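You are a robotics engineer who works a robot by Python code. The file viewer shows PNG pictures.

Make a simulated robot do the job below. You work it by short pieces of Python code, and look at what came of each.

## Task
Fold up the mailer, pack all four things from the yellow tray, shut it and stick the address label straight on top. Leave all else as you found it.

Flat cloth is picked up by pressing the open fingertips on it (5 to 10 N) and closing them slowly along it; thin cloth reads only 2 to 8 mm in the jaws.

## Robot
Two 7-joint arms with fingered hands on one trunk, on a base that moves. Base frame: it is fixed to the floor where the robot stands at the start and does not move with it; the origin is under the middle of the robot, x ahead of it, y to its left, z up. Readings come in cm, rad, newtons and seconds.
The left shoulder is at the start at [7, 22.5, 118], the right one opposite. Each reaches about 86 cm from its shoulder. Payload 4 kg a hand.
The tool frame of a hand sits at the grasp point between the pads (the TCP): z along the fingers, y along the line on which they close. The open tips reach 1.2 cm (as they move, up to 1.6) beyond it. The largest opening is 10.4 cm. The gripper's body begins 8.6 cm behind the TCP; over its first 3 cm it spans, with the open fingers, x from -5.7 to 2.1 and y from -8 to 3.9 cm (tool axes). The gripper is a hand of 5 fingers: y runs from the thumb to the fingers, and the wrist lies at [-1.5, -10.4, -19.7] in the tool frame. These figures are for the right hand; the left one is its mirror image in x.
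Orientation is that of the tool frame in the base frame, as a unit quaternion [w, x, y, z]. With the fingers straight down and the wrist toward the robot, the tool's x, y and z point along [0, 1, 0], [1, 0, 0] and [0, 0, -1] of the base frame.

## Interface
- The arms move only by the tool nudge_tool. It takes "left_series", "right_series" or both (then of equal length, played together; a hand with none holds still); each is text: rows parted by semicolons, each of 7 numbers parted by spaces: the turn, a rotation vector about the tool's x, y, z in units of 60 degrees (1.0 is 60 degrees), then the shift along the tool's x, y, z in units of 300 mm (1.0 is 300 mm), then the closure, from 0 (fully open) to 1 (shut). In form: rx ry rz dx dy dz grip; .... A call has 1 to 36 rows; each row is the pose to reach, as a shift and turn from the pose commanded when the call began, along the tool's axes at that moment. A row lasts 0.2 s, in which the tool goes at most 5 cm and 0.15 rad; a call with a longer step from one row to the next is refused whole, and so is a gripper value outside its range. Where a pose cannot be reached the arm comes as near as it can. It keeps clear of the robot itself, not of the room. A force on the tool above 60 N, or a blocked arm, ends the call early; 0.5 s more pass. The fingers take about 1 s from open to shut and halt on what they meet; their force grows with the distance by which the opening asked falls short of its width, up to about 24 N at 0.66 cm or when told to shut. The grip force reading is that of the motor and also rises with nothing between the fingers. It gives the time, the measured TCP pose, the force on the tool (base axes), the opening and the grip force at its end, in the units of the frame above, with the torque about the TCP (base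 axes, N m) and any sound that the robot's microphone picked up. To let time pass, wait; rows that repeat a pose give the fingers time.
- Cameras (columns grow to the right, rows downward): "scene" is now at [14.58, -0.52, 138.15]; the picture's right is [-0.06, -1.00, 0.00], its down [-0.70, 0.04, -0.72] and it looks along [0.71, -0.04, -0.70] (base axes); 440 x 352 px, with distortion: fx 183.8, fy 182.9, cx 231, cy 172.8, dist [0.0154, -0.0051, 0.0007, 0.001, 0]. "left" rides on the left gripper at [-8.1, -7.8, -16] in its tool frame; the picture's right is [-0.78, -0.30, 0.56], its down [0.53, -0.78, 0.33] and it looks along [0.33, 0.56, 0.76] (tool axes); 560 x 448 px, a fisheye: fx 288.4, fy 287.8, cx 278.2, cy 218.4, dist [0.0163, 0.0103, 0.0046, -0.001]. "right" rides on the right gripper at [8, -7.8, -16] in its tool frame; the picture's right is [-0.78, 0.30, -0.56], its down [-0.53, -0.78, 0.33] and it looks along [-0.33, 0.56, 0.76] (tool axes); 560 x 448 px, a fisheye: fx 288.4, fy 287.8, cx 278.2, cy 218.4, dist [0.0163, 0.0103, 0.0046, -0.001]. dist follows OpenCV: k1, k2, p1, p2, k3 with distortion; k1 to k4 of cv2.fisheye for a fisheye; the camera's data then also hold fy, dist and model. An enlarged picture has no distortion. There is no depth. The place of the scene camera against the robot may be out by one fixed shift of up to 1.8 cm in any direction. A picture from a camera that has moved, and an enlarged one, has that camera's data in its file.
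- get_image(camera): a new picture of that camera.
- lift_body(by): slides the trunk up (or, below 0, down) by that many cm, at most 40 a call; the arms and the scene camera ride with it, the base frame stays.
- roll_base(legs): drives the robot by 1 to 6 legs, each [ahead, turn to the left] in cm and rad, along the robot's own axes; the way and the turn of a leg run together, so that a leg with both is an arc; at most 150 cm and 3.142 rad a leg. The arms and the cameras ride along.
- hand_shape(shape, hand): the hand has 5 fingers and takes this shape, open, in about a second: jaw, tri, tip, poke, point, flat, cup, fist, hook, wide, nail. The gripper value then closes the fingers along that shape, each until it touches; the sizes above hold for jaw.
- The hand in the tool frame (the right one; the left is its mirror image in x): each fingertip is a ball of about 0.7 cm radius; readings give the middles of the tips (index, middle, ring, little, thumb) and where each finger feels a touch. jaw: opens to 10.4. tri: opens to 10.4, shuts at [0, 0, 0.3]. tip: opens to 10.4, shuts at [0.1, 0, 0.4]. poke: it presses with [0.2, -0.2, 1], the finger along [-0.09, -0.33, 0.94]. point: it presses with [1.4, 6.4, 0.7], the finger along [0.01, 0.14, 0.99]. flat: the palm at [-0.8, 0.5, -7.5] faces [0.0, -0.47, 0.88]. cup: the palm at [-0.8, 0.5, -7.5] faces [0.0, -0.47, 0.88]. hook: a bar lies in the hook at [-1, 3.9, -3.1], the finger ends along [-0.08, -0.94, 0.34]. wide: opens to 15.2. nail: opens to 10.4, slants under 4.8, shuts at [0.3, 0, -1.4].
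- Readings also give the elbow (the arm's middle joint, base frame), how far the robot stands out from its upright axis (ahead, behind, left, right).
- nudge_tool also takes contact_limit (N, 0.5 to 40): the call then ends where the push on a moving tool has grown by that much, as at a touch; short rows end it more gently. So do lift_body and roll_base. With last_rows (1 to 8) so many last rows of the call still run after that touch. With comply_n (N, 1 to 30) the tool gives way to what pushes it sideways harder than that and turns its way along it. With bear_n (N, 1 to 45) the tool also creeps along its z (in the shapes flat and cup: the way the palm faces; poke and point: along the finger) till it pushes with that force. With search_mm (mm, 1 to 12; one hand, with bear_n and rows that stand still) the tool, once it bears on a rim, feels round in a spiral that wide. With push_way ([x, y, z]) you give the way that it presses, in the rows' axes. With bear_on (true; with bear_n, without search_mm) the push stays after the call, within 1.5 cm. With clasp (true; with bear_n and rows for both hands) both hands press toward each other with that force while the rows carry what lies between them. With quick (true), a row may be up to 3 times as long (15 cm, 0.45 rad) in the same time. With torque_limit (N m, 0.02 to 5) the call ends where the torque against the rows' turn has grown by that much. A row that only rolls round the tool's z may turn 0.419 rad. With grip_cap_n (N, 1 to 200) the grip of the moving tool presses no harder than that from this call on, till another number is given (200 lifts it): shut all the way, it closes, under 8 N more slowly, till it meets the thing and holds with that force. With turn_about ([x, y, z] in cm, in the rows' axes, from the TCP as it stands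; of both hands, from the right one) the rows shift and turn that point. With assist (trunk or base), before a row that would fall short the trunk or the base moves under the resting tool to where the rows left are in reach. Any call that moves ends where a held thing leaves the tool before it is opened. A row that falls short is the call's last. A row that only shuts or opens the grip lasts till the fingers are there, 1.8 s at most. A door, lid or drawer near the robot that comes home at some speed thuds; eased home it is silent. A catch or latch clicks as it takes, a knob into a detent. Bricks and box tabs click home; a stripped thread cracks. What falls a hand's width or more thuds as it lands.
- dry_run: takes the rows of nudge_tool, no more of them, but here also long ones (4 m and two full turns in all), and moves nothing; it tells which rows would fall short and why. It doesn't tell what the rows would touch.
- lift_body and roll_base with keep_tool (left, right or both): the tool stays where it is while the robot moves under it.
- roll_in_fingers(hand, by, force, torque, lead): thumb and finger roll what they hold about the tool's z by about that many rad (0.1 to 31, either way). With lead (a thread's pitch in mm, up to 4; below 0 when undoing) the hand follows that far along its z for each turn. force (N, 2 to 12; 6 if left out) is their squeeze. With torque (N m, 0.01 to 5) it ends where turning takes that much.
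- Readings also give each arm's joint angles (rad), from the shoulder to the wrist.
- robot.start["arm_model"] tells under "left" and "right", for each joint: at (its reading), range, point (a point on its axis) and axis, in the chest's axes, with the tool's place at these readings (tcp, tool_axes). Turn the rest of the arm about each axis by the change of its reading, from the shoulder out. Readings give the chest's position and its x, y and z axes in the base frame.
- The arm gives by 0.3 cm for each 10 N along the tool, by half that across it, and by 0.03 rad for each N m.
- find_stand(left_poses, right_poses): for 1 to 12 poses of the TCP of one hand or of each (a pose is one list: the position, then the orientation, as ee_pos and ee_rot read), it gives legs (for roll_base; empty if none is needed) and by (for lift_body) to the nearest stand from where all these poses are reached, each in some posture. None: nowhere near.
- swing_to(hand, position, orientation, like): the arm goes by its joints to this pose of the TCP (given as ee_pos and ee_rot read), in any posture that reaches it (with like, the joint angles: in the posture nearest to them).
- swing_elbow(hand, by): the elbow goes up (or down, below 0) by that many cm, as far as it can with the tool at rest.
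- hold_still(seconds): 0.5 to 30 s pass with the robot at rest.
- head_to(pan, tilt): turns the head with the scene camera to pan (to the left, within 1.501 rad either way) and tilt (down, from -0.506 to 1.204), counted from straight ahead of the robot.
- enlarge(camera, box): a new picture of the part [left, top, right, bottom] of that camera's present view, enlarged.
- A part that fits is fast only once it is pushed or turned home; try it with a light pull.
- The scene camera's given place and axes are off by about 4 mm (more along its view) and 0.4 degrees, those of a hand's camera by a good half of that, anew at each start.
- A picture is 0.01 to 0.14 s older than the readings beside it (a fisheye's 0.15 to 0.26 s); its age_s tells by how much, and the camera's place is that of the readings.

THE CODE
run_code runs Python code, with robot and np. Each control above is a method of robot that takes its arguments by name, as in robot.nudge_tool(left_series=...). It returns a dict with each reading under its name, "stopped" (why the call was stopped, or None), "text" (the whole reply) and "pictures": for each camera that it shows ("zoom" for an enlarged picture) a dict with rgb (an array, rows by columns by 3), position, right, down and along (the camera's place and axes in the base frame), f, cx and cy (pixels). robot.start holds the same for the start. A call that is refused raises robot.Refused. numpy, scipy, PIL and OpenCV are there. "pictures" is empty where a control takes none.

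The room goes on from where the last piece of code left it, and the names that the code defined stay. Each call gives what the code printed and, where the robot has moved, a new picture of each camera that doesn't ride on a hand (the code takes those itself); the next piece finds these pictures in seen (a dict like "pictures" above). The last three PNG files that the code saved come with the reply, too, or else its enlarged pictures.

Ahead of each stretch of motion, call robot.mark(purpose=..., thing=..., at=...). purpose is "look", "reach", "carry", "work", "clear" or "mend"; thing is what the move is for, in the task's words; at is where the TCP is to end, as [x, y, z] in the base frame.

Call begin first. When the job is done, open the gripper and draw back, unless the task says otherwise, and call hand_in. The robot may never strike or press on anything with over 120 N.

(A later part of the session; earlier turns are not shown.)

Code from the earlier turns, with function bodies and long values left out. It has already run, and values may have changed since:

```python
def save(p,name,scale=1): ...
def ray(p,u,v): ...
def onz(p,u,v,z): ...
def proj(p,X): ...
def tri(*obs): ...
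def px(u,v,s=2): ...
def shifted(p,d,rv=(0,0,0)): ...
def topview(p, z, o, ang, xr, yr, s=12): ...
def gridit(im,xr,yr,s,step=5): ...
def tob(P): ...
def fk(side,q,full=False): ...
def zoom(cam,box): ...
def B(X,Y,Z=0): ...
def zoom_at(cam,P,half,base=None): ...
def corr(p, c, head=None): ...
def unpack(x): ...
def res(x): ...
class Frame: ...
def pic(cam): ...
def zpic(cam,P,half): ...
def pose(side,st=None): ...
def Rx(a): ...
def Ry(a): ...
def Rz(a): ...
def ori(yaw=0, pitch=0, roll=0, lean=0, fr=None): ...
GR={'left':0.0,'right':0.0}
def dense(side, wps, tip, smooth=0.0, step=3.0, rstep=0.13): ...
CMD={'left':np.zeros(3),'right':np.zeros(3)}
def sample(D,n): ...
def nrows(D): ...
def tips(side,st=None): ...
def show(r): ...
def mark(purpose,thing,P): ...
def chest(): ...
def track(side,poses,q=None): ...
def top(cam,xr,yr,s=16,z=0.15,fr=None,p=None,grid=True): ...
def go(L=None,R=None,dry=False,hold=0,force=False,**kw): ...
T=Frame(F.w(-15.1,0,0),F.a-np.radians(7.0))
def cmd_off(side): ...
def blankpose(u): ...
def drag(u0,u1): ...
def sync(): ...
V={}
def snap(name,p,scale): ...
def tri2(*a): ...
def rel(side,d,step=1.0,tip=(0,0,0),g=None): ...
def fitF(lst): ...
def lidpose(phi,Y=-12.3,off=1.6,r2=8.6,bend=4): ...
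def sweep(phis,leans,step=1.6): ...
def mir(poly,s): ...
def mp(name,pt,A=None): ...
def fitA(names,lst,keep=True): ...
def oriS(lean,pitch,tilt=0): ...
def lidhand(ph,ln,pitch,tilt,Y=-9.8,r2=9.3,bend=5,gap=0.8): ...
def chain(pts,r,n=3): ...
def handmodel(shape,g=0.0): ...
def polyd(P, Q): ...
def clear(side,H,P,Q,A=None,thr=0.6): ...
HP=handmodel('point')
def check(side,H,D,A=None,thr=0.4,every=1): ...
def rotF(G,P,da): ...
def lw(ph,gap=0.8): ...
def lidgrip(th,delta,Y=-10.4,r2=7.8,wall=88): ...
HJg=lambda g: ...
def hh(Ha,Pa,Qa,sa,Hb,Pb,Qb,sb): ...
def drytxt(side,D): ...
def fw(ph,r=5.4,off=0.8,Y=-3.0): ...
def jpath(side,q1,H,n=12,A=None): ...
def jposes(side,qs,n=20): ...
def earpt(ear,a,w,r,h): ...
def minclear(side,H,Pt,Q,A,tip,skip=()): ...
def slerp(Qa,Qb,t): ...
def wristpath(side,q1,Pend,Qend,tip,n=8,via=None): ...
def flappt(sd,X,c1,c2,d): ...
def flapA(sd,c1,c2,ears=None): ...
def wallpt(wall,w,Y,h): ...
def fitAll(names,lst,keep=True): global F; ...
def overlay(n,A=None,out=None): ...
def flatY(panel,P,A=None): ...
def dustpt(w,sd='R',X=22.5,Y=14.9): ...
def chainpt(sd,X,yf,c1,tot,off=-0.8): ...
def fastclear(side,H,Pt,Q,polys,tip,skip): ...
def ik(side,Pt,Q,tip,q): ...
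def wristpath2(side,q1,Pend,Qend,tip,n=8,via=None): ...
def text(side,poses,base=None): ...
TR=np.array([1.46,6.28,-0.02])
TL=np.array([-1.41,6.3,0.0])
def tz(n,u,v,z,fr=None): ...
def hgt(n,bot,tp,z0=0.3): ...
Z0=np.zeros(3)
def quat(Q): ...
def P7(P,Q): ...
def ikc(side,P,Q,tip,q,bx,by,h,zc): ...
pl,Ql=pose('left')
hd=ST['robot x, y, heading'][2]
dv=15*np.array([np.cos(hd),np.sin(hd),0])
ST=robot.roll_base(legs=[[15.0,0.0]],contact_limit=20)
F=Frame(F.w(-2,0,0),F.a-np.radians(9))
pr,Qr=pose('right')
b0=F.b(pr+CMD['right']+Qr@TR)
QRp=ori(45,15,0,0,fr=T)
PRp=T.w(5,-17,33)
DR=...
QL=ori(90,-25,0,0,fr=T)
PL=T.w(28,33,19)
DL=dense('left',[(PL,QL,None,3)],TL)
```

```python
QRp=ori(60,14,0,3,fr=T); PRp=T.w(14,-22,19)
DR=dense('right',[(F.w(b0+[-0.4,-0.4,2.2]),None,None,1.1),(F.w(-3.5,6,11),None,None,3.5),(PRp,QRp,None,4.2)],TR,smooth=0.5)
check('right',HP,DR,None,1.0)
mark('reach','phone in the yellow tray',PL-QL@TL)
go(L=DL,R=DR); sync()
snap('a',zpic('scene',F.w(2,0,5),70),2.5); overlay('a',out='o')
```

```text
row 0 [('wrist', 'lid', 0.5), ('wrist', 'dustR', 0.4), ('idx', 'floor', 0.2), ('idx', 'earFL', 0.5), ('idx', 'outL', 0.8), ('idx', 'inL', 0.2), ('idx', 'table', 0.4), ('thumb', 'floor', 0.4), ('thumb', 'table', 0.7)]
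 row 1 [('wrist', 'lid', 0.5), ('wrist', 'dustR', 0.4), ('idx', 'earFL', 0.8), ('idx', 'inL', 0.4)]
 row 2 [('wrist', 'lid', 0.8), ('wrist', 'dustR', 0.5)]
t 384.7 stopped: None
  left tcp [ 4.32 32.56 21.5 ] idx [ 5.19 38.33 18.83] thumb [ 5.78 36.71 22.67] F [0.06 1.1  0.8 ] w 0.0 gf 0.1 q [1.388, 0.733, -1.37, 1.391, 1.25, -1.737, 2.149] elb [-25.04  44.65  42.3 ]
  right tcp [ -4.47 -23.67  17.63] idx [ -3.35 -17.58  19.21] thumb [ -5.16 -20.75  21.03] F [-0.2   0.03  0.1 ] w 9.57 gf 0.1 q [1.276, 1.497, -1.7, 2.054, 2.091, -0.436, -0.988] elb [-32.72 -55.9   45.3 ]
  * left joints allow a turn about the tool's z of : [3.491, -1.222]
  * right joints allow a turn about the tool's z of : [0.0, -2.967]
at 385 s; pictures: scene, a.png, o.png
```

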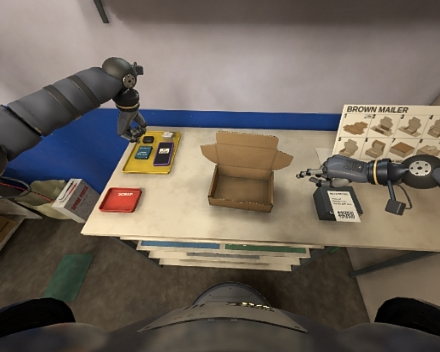

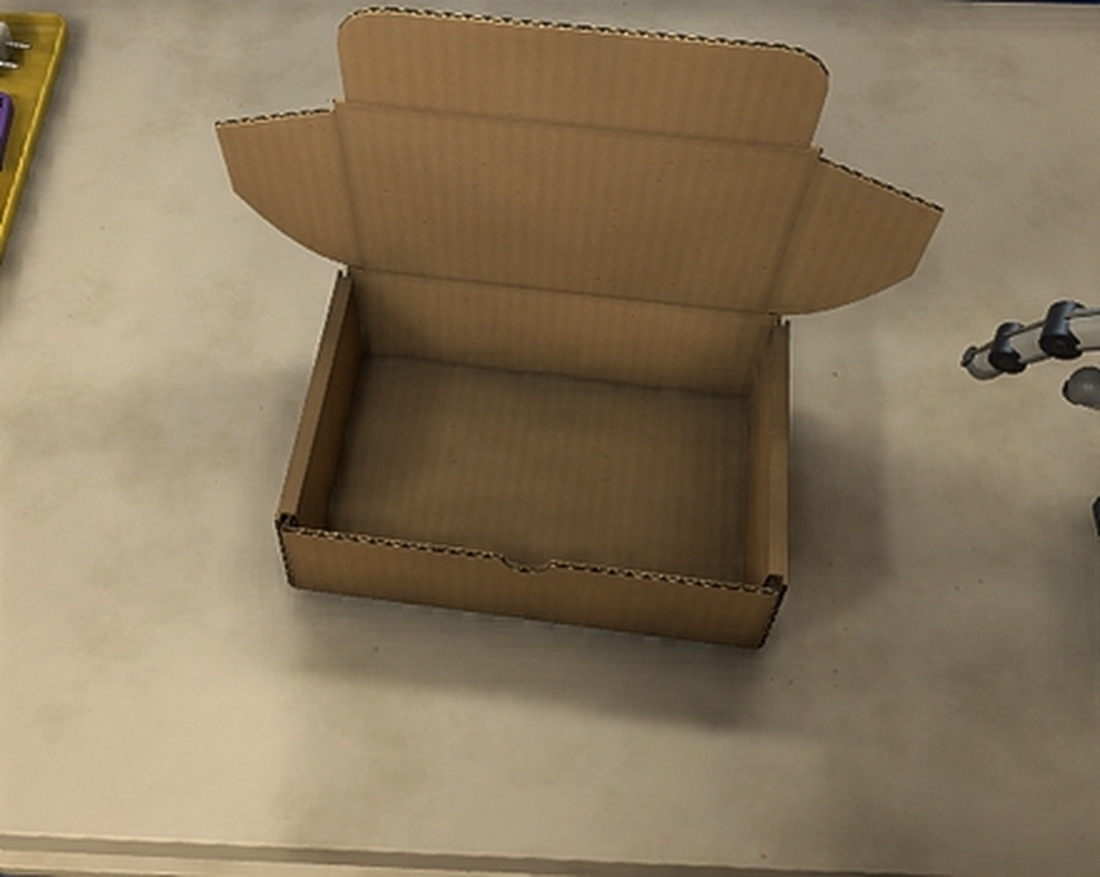

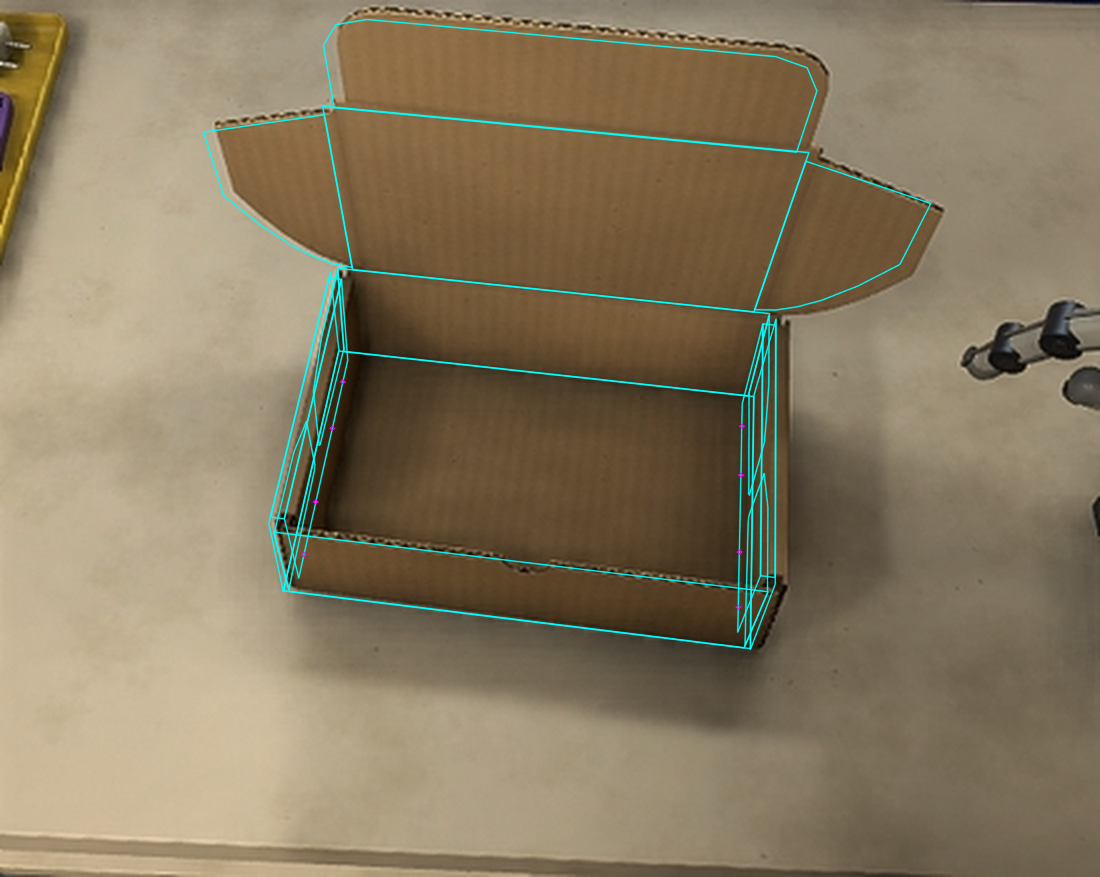

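```python
fitAll(['front','back','lid'],[('a',294,586,'floor',(-7.5,11.55)),('a',762,647,'floor',(-7.5,-11.55)),('a',285,527,'front',(-14.25,11.25)),('a',783,593,'front',(-14.25,-11.25)),('a',348,267,'back',(14.25,11.25)),('a',780,316,'back',(14.25,-11.25)),
 ('a',334,101,'lid',(28.75,10.45)),('a',821,148,'lid',(28.75,-10.45)),('a',216,124,'dustL',(25.8,16.3)),('a',943,210,'dustR',(25.8,-16.3)),('a',234,191,'dustL',(20.4,16.3)),('a',914,277,'dustR',(20.4,-16.3)),('a',366,355,'floor',(7.4,10.8)),('a',752,395,'floor',(7.4,-10.8))])
snap('t1',zpic('scene',T.w(41,36,1),32),2.5)
snap('s1',zpic('scene',T.w(9,-41,6),32),2.5)
snap('c',pic('left'),2)
```

```text
shift [ 0.17 -0.54 -0.69] T [19.14 -5.29  0.  ] -6.07 {'front': 86.2, 'back': 88.9, 'lid': 10.4} res [-1. -0. -3.  2. -1.  0. -5. -1.  1.  2.  2.  3.  3.  0.  2.  4.  1.  4.  2. -5.  2.  3. -1. -8. -3. -5. -1.  2.]
at 385 s; pictures: t1.png, s1.png, c.png
```

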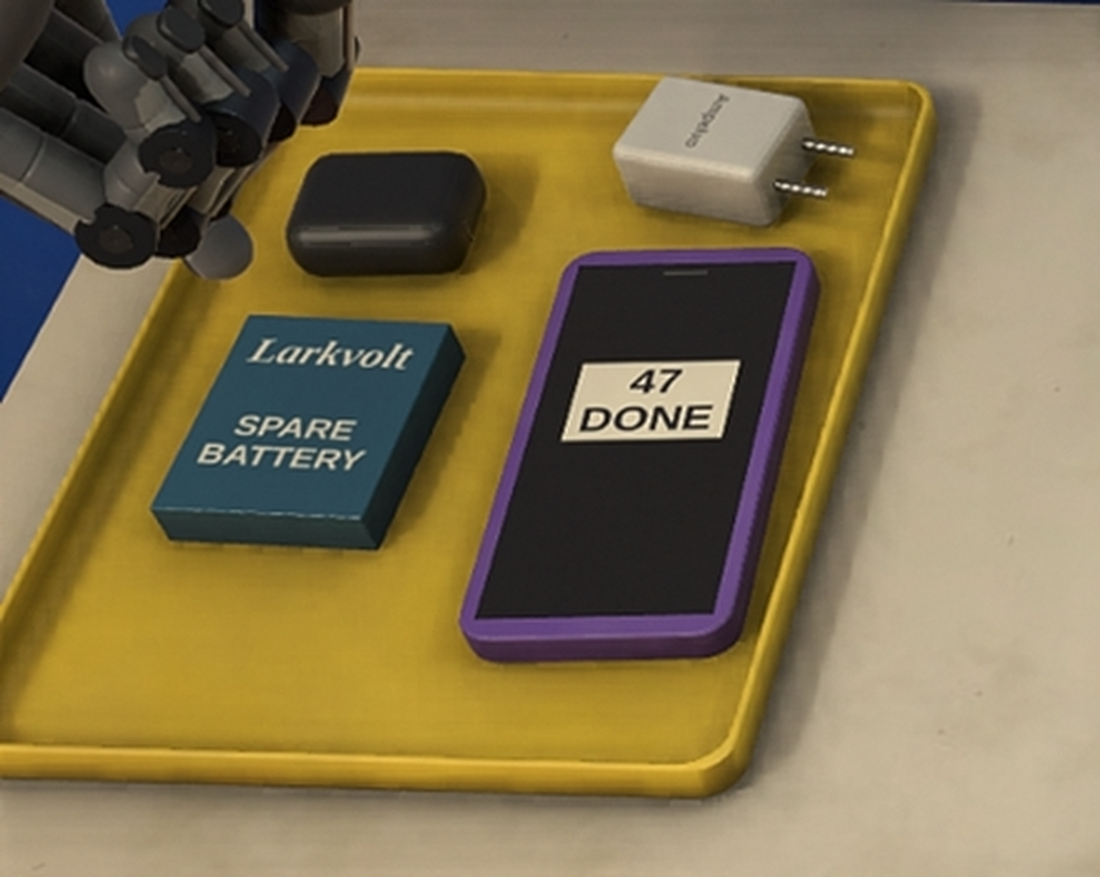

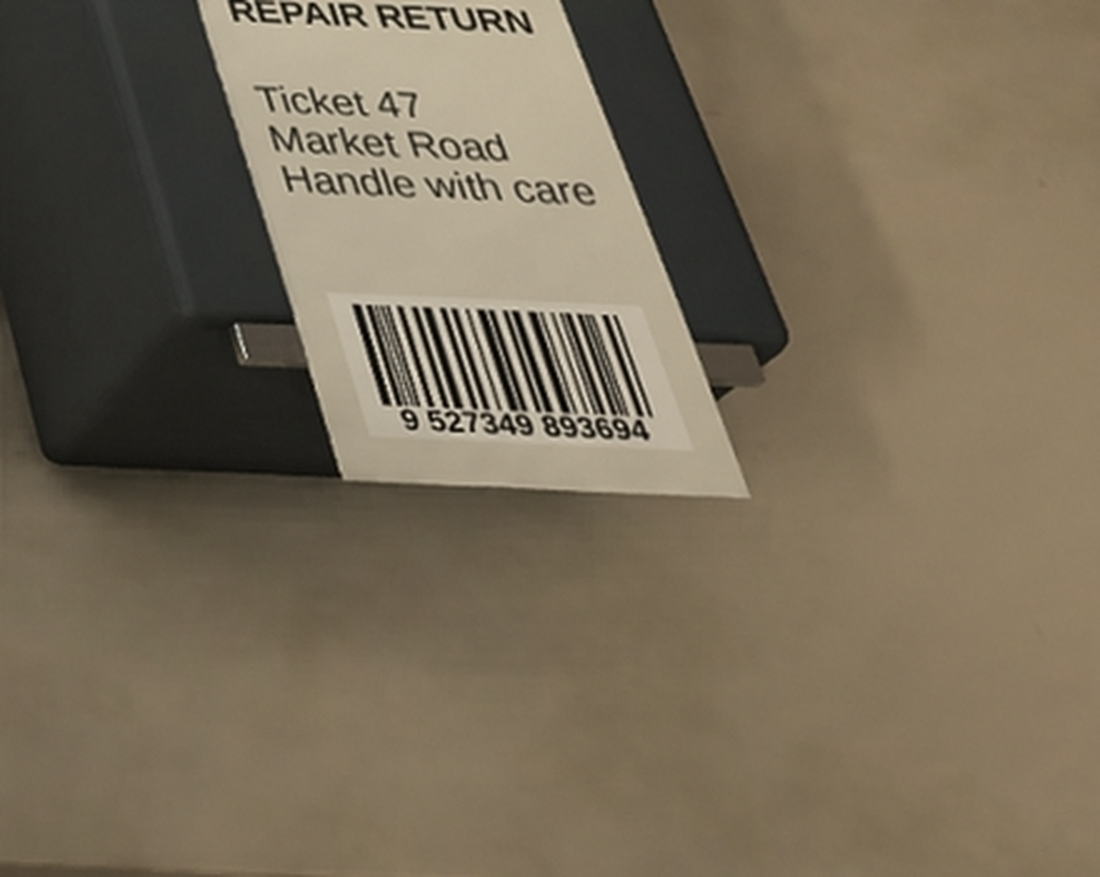

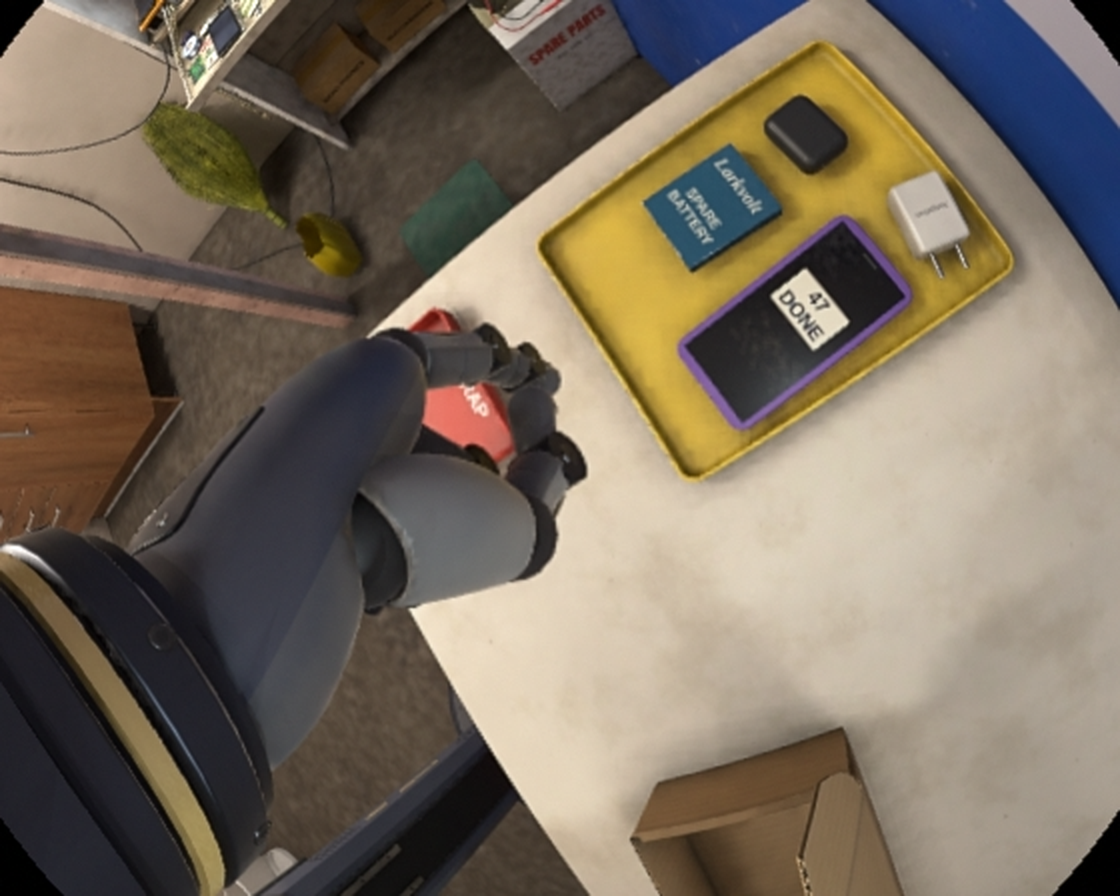

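```python
snap('c1',zpic('left',T.w(42,36,1),92),2)
snap('s1',zpic('scene',T.w(14,-40,7),32),2.5)
snap('b1',pic('right'),2)
```

```text
at 385 s; pictures: c1.png, s1.png, b1.png
```

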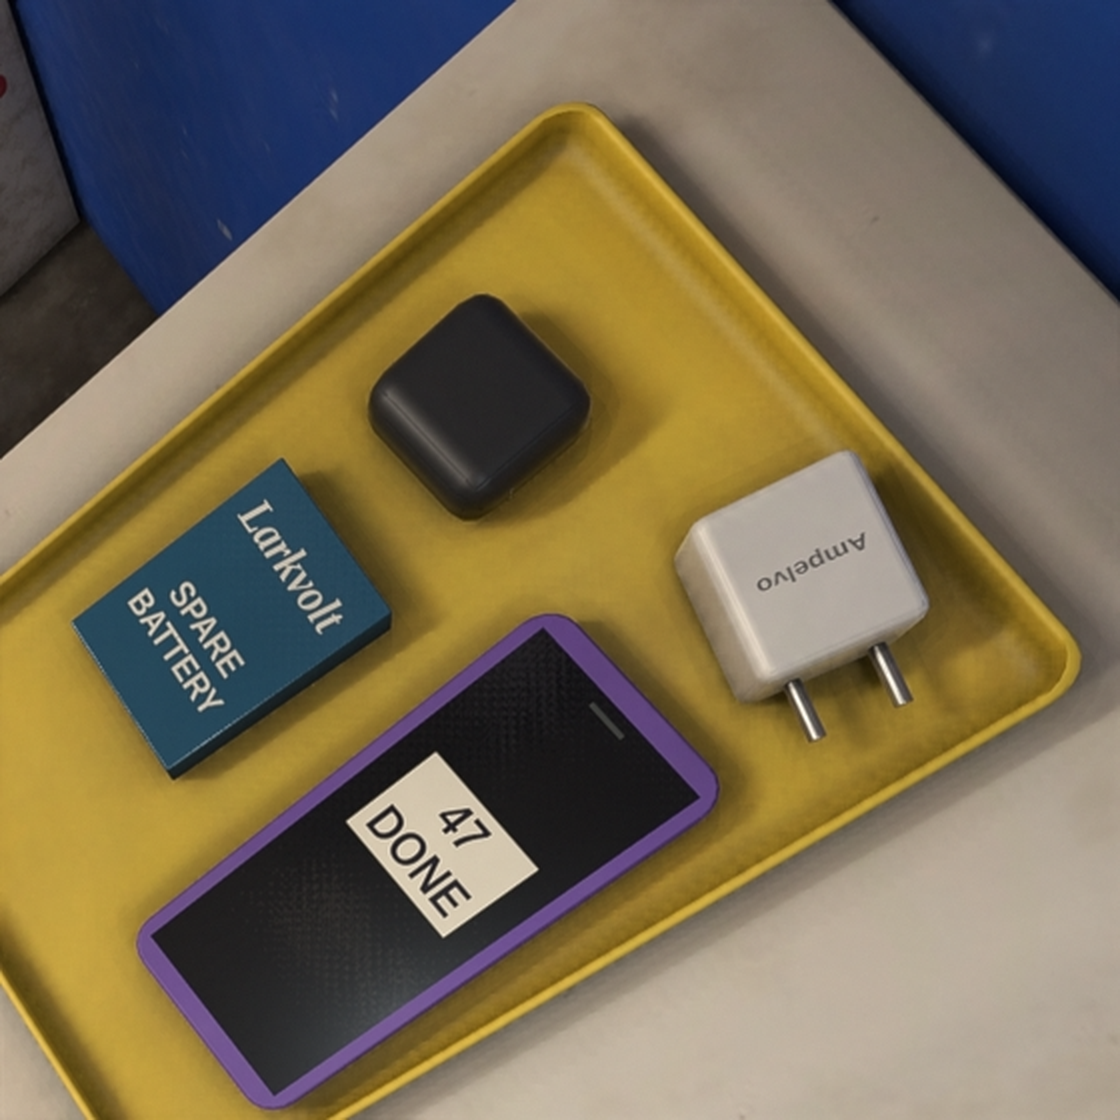

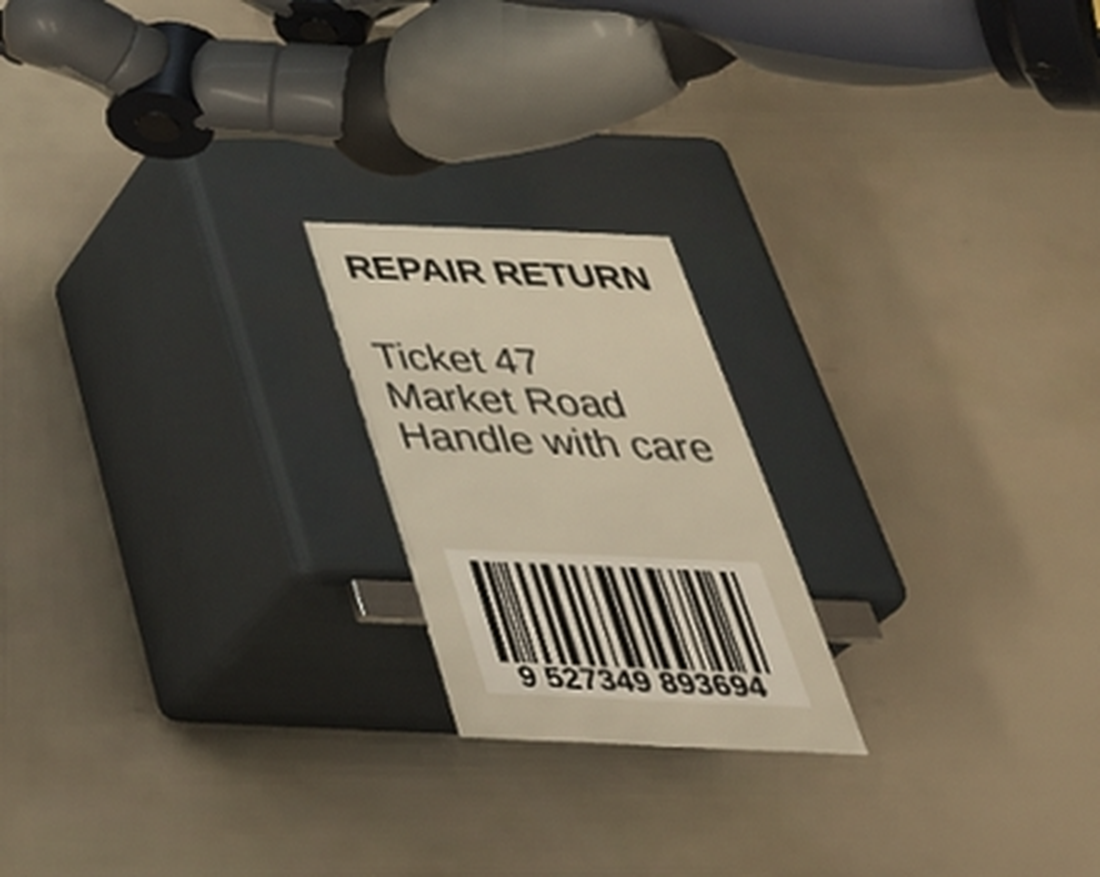

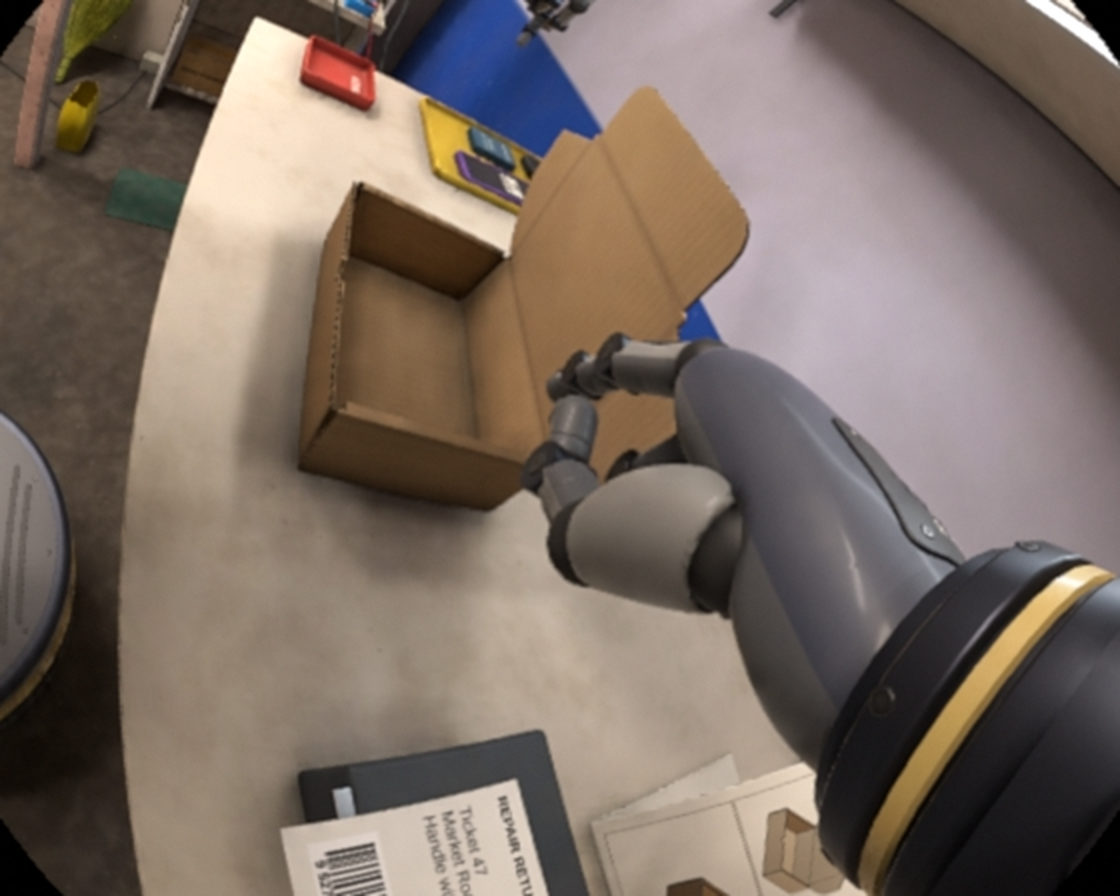

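```python
def triT(*a):
    X,e=tri(*[(V[n][0],*px(u,v,V[n][1])) for n,u,v in a]); return T.b(X).round(2),np.round(e,2)
print('screen')
for a,b in (((577,266),(547,629)),((796,263),(700,798)),((713,613),(276,1096)),((476,618),(151,936))): print(triT(('t1',*a),('c1',*b)))
print('sticker')
for a,b in (((583,363),(437,753)),((740,359),(538,870)),((725,439),(444,936)),((560,441),(346,821))): print(triT(('t1',*a),('c1',*b)))
print('battery')
for a,b in (((247,315),(282,459)),((451,324),(391,615)),((363,518),(170,768)),((151,510),(73,622))): print(triT(('t1',*a),('c1',*b)))
print('bat bottom',triT(('t1',379,549),('c1',175,779)),triT(('t1',466,358),('c1',391,631)))
print('prongs',triT(('t1',854,151),('c1',904,703)),triT(('t1',827,193),('c1',817,738)))
print('chg A',triT(('t1',723,98),('c1',860,543)),'rim',triT(('t1',926,90),('c1',1073,657)))
print('label',triT(('s1',303,222),('b1',516,780)),triT(('s1',459,736),('b1',282,829)),'barcode',triT(('s1',470,560),('b1',374,843)))
top('left',(26,56),(23,50),s=36,z=1.3,fr=T,p=V['c1'][0]).save('top.png')
```

```text
screen
(array([45.22, 35.25,  1.33]), array([0.07, 0.07]))
(array([45.63, 28.92,  1.3 ]), array([0.01, 0.01]))
(array([32.11, 27.98,  1.41]), array([0., 0.]))
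(array([31.66, 34.32,  1.41]), array([0.04, 0.04]))
sticker
(array([41.2 , 34.02,  1.4 ]), array([0., 0.]))
(array([41.48, 29.56,  1.45]), array([0.02, 0.02]))
(array([38.58, 29.37,  1.21]), array([0.06, 0.06]))
(array([38.2 , 33.87,  1.35]), array([0.01, 0.01]))
battery
(array([42.52, 44.12,  1.6 ]), array([0., 0.]))
(array([42.33, 38.11,  1.67]), array([0.02, 0.02]))
(array([34.98, 38.4 ,  1.52]), array([0.04, 0.04]))
(array([35.07, 44.33,  1.49]), array([0.04, 0.04]))
bat bottom (array([34.93, 38.38,  0.29]), array([0.04, 0.04])) (array([42.37, 38.15,  0.25]), array([0.01, 0.01]))
prongs (array([50.31, 28.21,  1.48]), array([0.02, 0.02])) (array([48.44, 28.61,  1.48]), array([0.02, 0.02]))
chg A (array([51.21, 32.12,  2.65]), array([0.01, 0.01])) rim (array([53.83, 26.97,  0.83]), array([0.11, 0.11]))
label (array([ 16.53, -36.01,   7.37]), array([0.05, 0.05])) (array([  5.11, -35.88,   7.4 ]), array([0.03, 0.03])) barcode (array([  8.68, -37.1 ,   7.55]), array([0.06, 0.06]))
at 385 s; pictures: top.png
```

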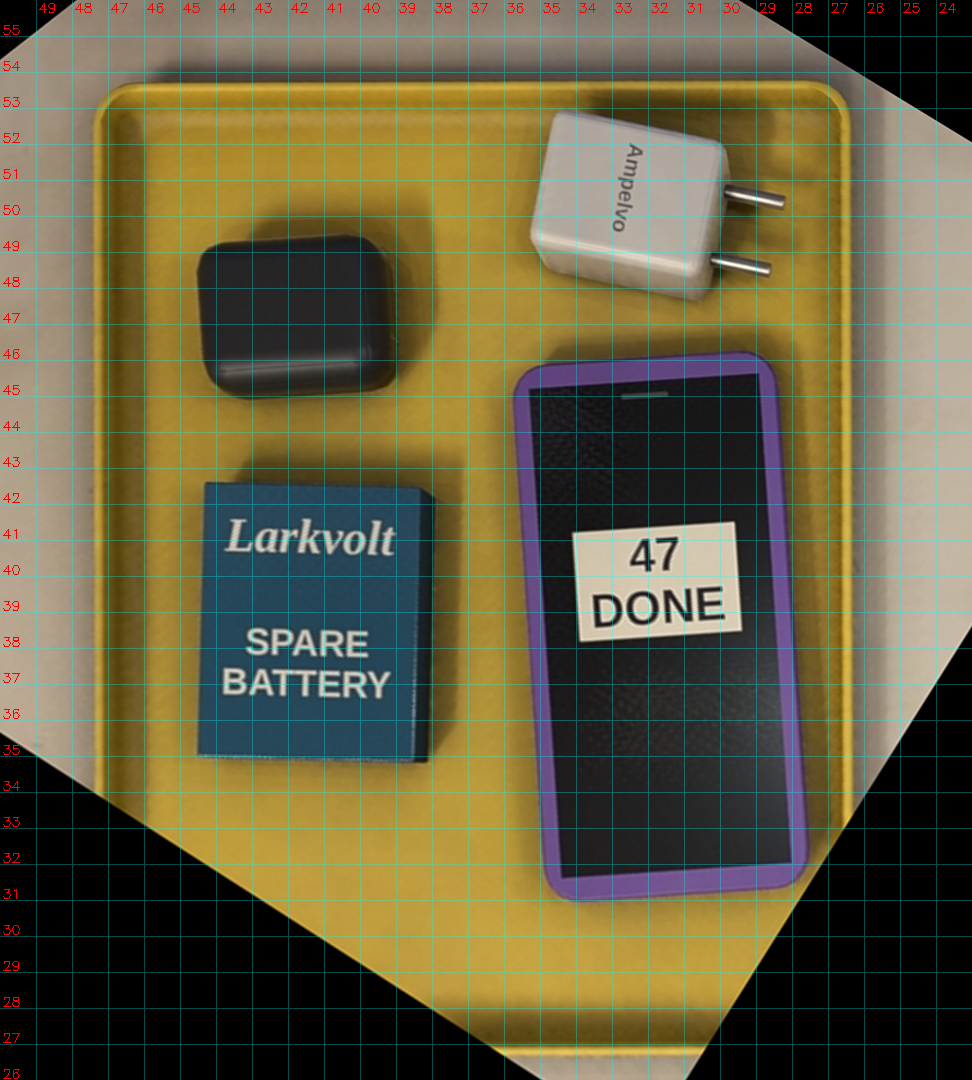

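```python
PH=Frame(T.w(38.65,31.62,0),T.a+np.radians(3.9))
mark('reach','phone in the yellow tray',PH.w(0.8,0,1.4))
hd=ST['robot x, y, heading'][2]; turn=(T.a+np.radians(-19.5))-hd; print(turn)
ST=robot.roll_base(legs=[[0.0,float(turn)]],keep_tool='both'); show(ST)
print(ST['robot x, y, heading'],T.b(chest()[0]),np.degrees(ST['robot x, y, heading'][2]-T.a))
ST=robot.hand_shape(shape='jaw',hand='left'); GR['left']=0; show(ST); sync(); print(ST['left_fingertips'],CMD)
```

```text
-0.3848470904936626
t 388.9 stopped: None
  left tcp [ 3.64 33.21 21.45] idx [ 4.42 38.99 18.78] thumb [ 5.03 37.39 22.62] F [ 0.36 -0.35  0.  ] w 0.0 gf 0.1 q [1.265, 1.396, -1.319, 1.738, 1.349, -1.662, 2.244] elb [-24.88  47.13  45.13]
  right tcp [ -4.27 -23.01  17.56] idx [ -3.22 -16.91  19.16] thumb [ -4.99 -20.1   20.97] F [ 0.19 -0.13 -0.1 ] w 9.57 gf 0.1 q [1.363, 0.881, -1.702, 1.766, 2.068, -0.555, -0.939] elb [-33.86 -54.88  41.91]
[17.31, 32.48, -0.102] [-32.35  -2.62  47.  ] -19.394169510334397
t 389.8 stopped: None
  left tcp [ 3.63 33.22 21.43] idx [ 3.65 38.05 18.72] thumb [ 4.4  28.28 23.43] F [-0.51 -0.03 -0.2 ] w 9.65 gf 0.0 q [1.265, 1.396, -1.319, 1.738, 1.349, -1.662, 2.244] elb [-24.88  47.13  45.13]
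  right tcp [ -4.27 -22.99  17.57] idx [ -3.22 -16.88  19.17] thumb [ -4.99 -20.08  20.98] F [ 0.25 -0.44  0.3 ] w 9.57 gf 0.1 q [1.363, 0.881, -1.702, 1.768, 2.068, -0.555, -0.939] elb [-33.86 -54.88  41.91]
[[-0.55, 5.49, 0.42], [1.04, 5.52, 0.48], [2.72, 4.96, 0.18], [4.24, 4.67, -1.34], [-0.22, -5.37, 0.31]] {'left': array([-0.01,  0.24,  0.1 ]), 'right': array([0., 0., 0.])}
at 390 s; pictures: scene
```

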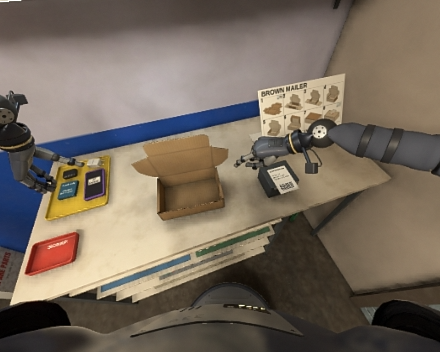

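```python
GR['left']=0.07
QP=ori(90,0,0,0,fr=PH); dz=13.0
PPh=PH.w(0.9,0.5,5.0+dz)
DL=dense('left',[(PPh,QP,0.2,3.5)],Z0)
go(L=DL)
ST=robot.lift_body(by=-dz,keep_tool='right'); show(ST); sync(); print(ST['left_fingertips'],CMD,chest()[0])
def tipsin(fr,side='left'):
    p,R=pose(side); return fr.b(p+np.array(ST[side+'_fingertips'])@R.T).round(2)
print(tipsin(PH))
snap('c',pic('left'),2)
```

```text
t 391.7 stopped: None
  left tcp [16.27 39.05 17.82] idx [15.97 44.23 17.43] thumb [17.09 34.21 17.51] F [-0.65 -0.32 -0.3 ] w 8.43 gf 0.0 q [1.323, 0.902, -1.435, 1.002, 0.908, -1.756, 2.054] elb [-12.7   36.44  42.02]
  right tcp [ -4.3  -22.97  17.59] idx [ -3.25 -16.87  19.19] thumb [ -5.02 -20.07  21.  ] F [ 0.07 -0.21 -0.7 ] w 9.57 gf 0.0 q [1.363, 0.881, -1.702, 1.768, 2.068, -0.555, -0.939] elb [-33.86 -54.88  41.91]
  * left joints allow a turn about the tool's z of : [2.967, -0.524]
t 394.1 stopped: None
  left tcp [16.32 39.17  5.06] idx [16.07 44.08  4.67] thumb [17.14 34.33  4.75] F [0.03 0.2  1.  ] w 8.31 gf 0.0 q [1.337, 0.902, -1.468, 0.998, 0.929, -1.742, 2.061] elb [-13.11  36.84  29.49]
  right tcp [ -4.22 -23.02  17.72] idx [ -3.17 -16.92  19.32] thumb [ -4.93 -20.12  21.13] F [-0.2   0.03  0.1 ] w 9.57 gf 0.0 q [1.621, 0.923, -1.646, 1.852, 2.11, -0.73, -0.726] elb [-34.94 -55.55  35.11]
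[[-0.59, 4.88, 0.38], [1.1, 4.85, 0.46], [2.71, 5.02, -0.02], [4.22, 4.61, -1.44], [0.01, -4.91, 0.32]] {'left': array([0., 0., 0.]), 'right': array([-0.05, -0.1 , -0.18])} [ 17.47  32.62 119.2 ]
[[ 1.48  5.13  4.67]
 [-0.21  5.11  4.6 ]
 [-1.82  5.28  5.08]
 [-3.32  4.88  6.51]
 [ 0.85 -4.66  4.75]]
at 394 s; pictures: scene, c.png
```

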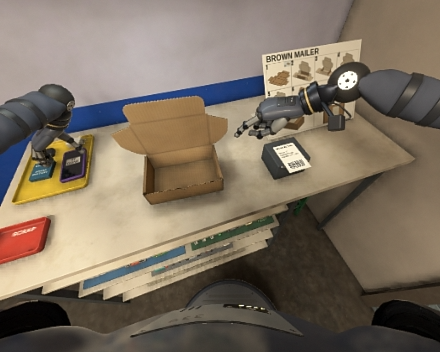

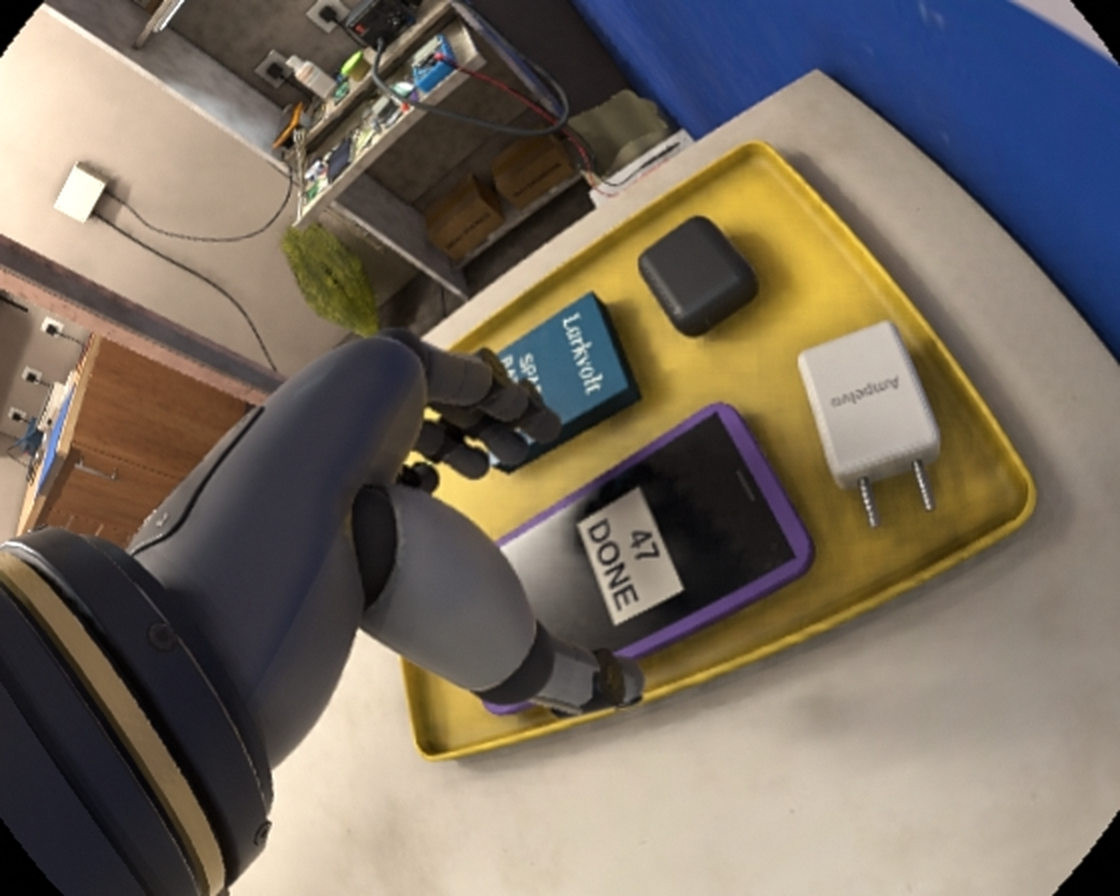

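```python
snap('c2',zpic('left',PH.w(4,-2,1.3),95),2)
top('left',(-3,10),(-7,8),s=60,z=1.33,fr=PH,p=V['c2'][0]).save('top.png')
```

```text
at 394 s; pictures: c2.png, top.png
```

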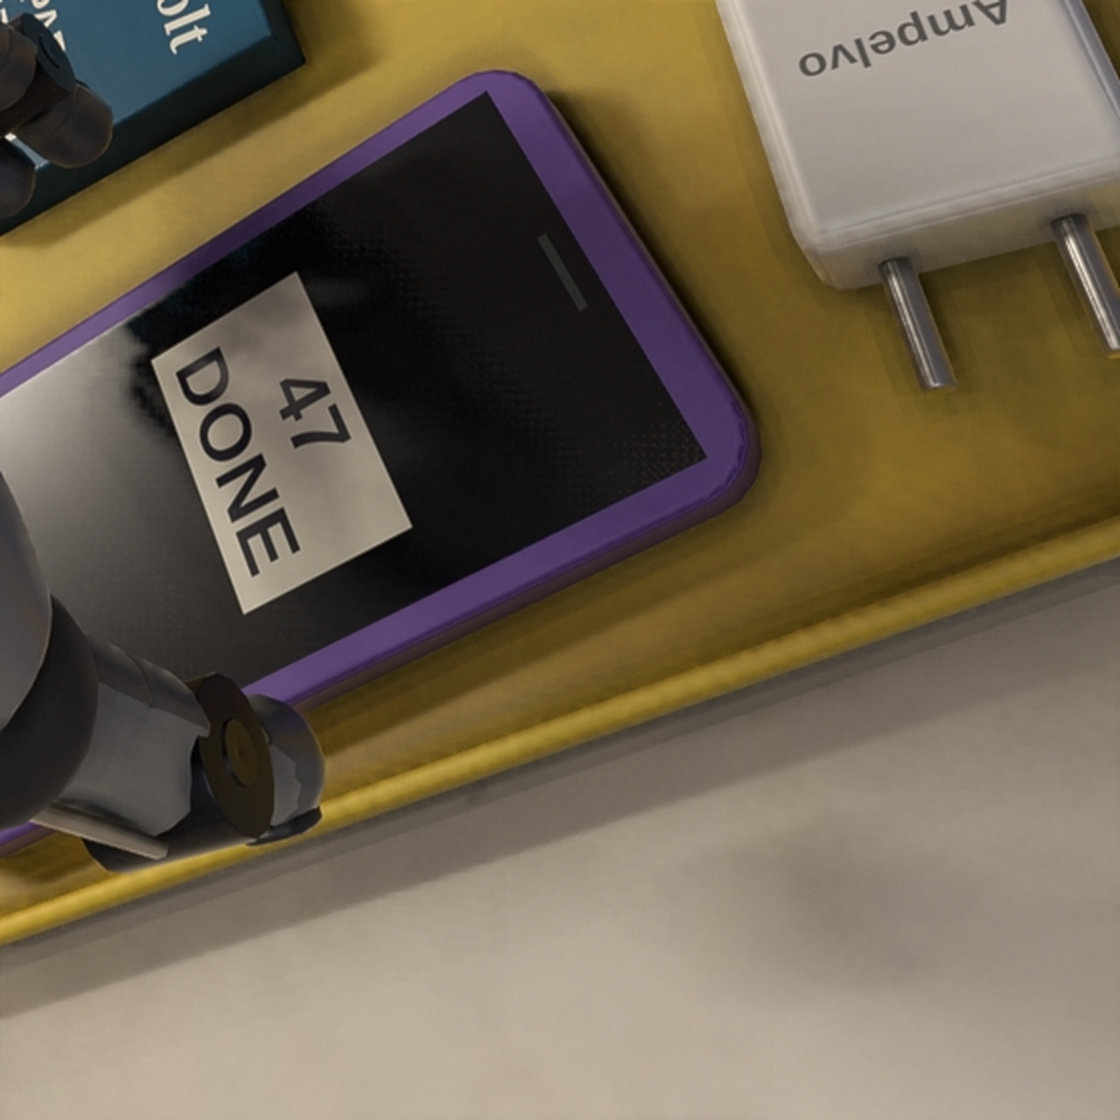

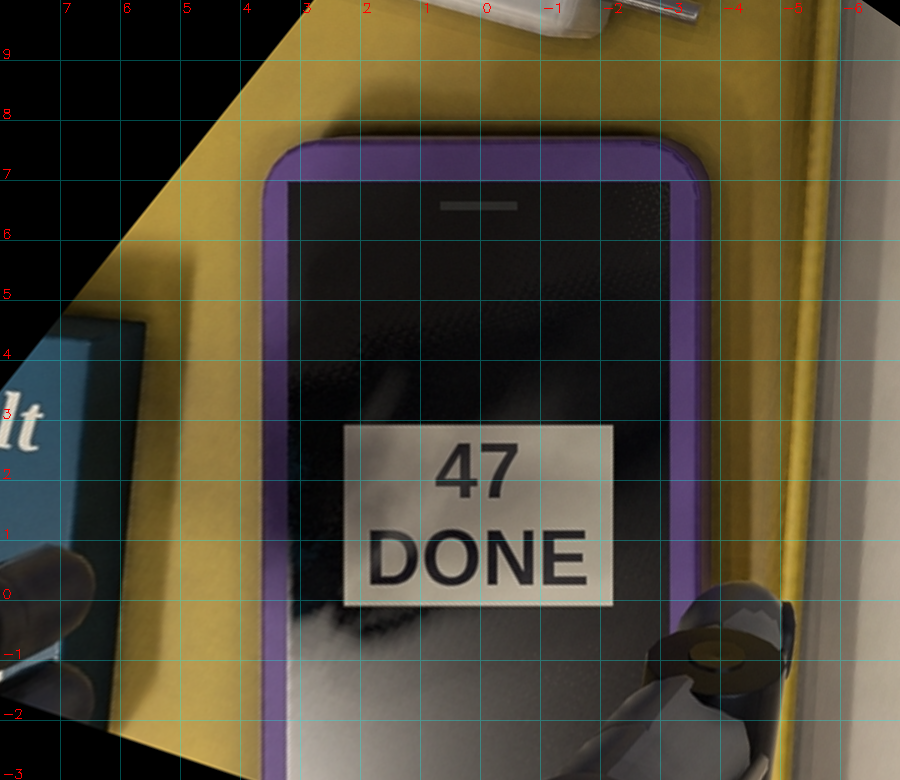

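```python
DL=dense('left',[(PH.w(1.4,0.58,2.6),QP,0.2,1.0),(PH.w(1.4,0.58,1.8),QP,0.2,0.35),(PH.w(1.4,0.72,1.48),QP,0.245,0.15)],Z0)
go(L=DL,contact_limit=4,grip_cap_n=16); print(tipsin(PH))
snap('c2',zpic('left',PH.w(3,0,1.3),130),2)
```

```text
t 396.9 stopped: stopped in row 9 (left hand): the force on the tool changed by as much as was asked; the commanded pose now lies on the row's line, as far along as the tool got
  left tcp [16.84 39.62  1.5 ] idx [16.58 44.32  1.14] thumb [17.66 34.88  1.25] F [-0.44  0.46  1.4 ] w 7.69 gf 0.0 q [1.276, 0.864, -1.464, 0.92, 0.909, -1.663, 2.068] elb [-12.36  35.53  27.62]
  right tcp [ -4.3  -23.07  17.61] idx [ -3.26 -16.97  19.21] thumb [ -5.02 -20.17  21.02] F [ 0.75  0.31 -0.7 ] w 9.57 gf 0.1 q [1.62, 0.923, -1.648, 1.85, 2.11, -0.728, -0.728] elb [-34.94 -55.55  35.11]
  * left_touch : [None, [1.12, 4.65, 1.2], None, None, None]
  * left joints allow a turn about the tool's z of : [2.793, -0.349]
  * stopped in row 9 (left hand) : the force on the tool changed by as much as was asked; the commanded pose now lies on the row's line, as far along as the tool got
[[ 2.03  5.27  1.14]
 [ 0.4   5.12  1.23]
 [-1.22  5.23  1.49]
 [-2.71  4.99  2.79]
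 [ 1.45 -4.21  1.25]]
at 397 s; pictures: scene, c2.png
```

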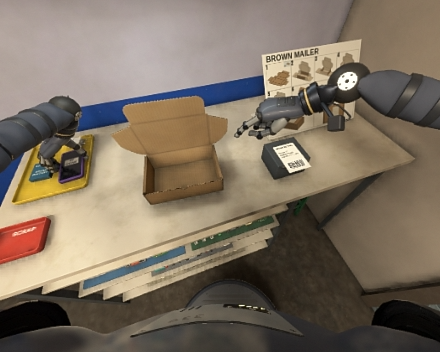

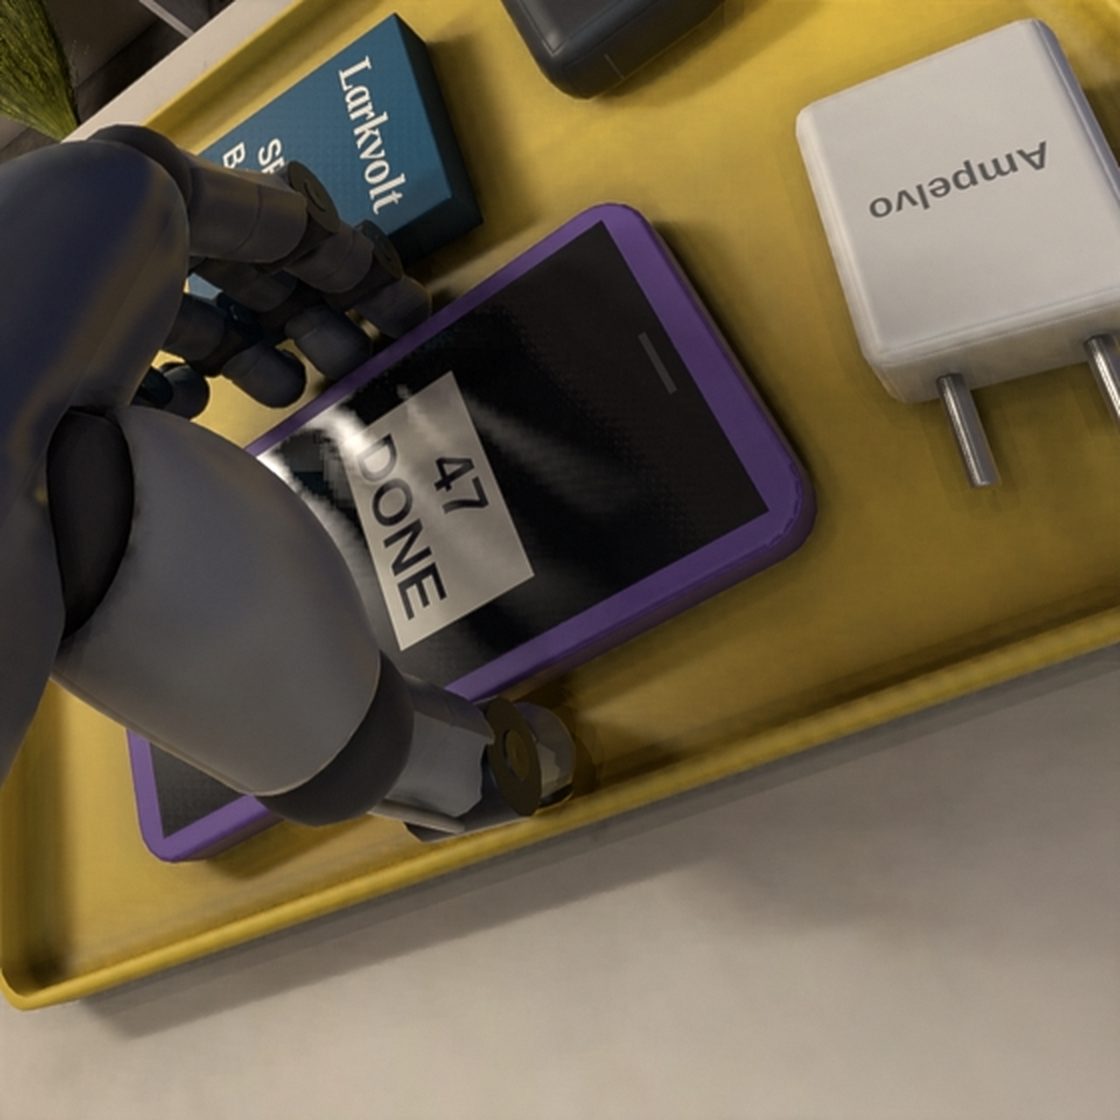

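```python
sync(); print(CMD)
def seqrows(side,poses,**kw):
    global ST
    ST=robot.nudge_tool(**{side+'_series':text(side,poses)},**kw); GR[side]=poses[-1][2]; CMD[side]=np.zeros(3); show(ST); return ST
QP2=ori(90,1.1,0,0,fr=PH)
P1=PH.w(1.42,0.62,1.42)
seqrows('left',[(P1,QP2,0.3),(P1,QP2,1.0),(P1,QP2,1.0)],grip_cap_n=18); print(tipsin(PH))
snap('c2',zpic('left',PH.w(3,0,1.3),130),2)
```

```text
{'left': array([0., 0., 0.]), 'right': array([0., 0., 0.])}
t 398.0 stopped: None
  left tcp [16.73 39.58  1.55] idx [16.55 43.83  1.17] thumb [17.49 35.48  1.22] F [-0.34 -1.06  1.6 ] w 6.84 gf 18.1 q [1.278, 0.853, -1.464, 0.904, 0.911, -1.674, 2.061] elb [-12.69  35.07  27.69]
  right tcp [ -4.29 -23.08  17.6 ] idx [ -3.25 -16.98  19.2 ] thumb [ -5.01 -20.18  21.01] F [ 0.2  -0.03  0.6 ] w 9.57 gf 0.0 q [1.62, 0.923, -1.648, 1.85, 2.11, -0.728, -0.728] elb [-34.94 -55.55  35.11]
  * left_mean force : [0.51, -1.34, 2.98]
  * left_touch : [[-0.61, 3.77, 0.39], [1.08, 3.75, 0.38], [2.79, 3.7, -0.03], None, [-0.16, -3.9, 0.46]]
  * right_mean force : [0.36, -0.17, 0.14]
  * left joints allow a turn about the tool's z of : [2.793, -0.349]
[[ 1.92  4.8   1.17]
 [ 0.19  4.78  1.21]
 [-1.33  4.82  1.59]
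 [-2.9   4.56  2.81]
 [ 1.4  -3.59  1.22]]
at 398 s; pictures: scene, c2.png
```

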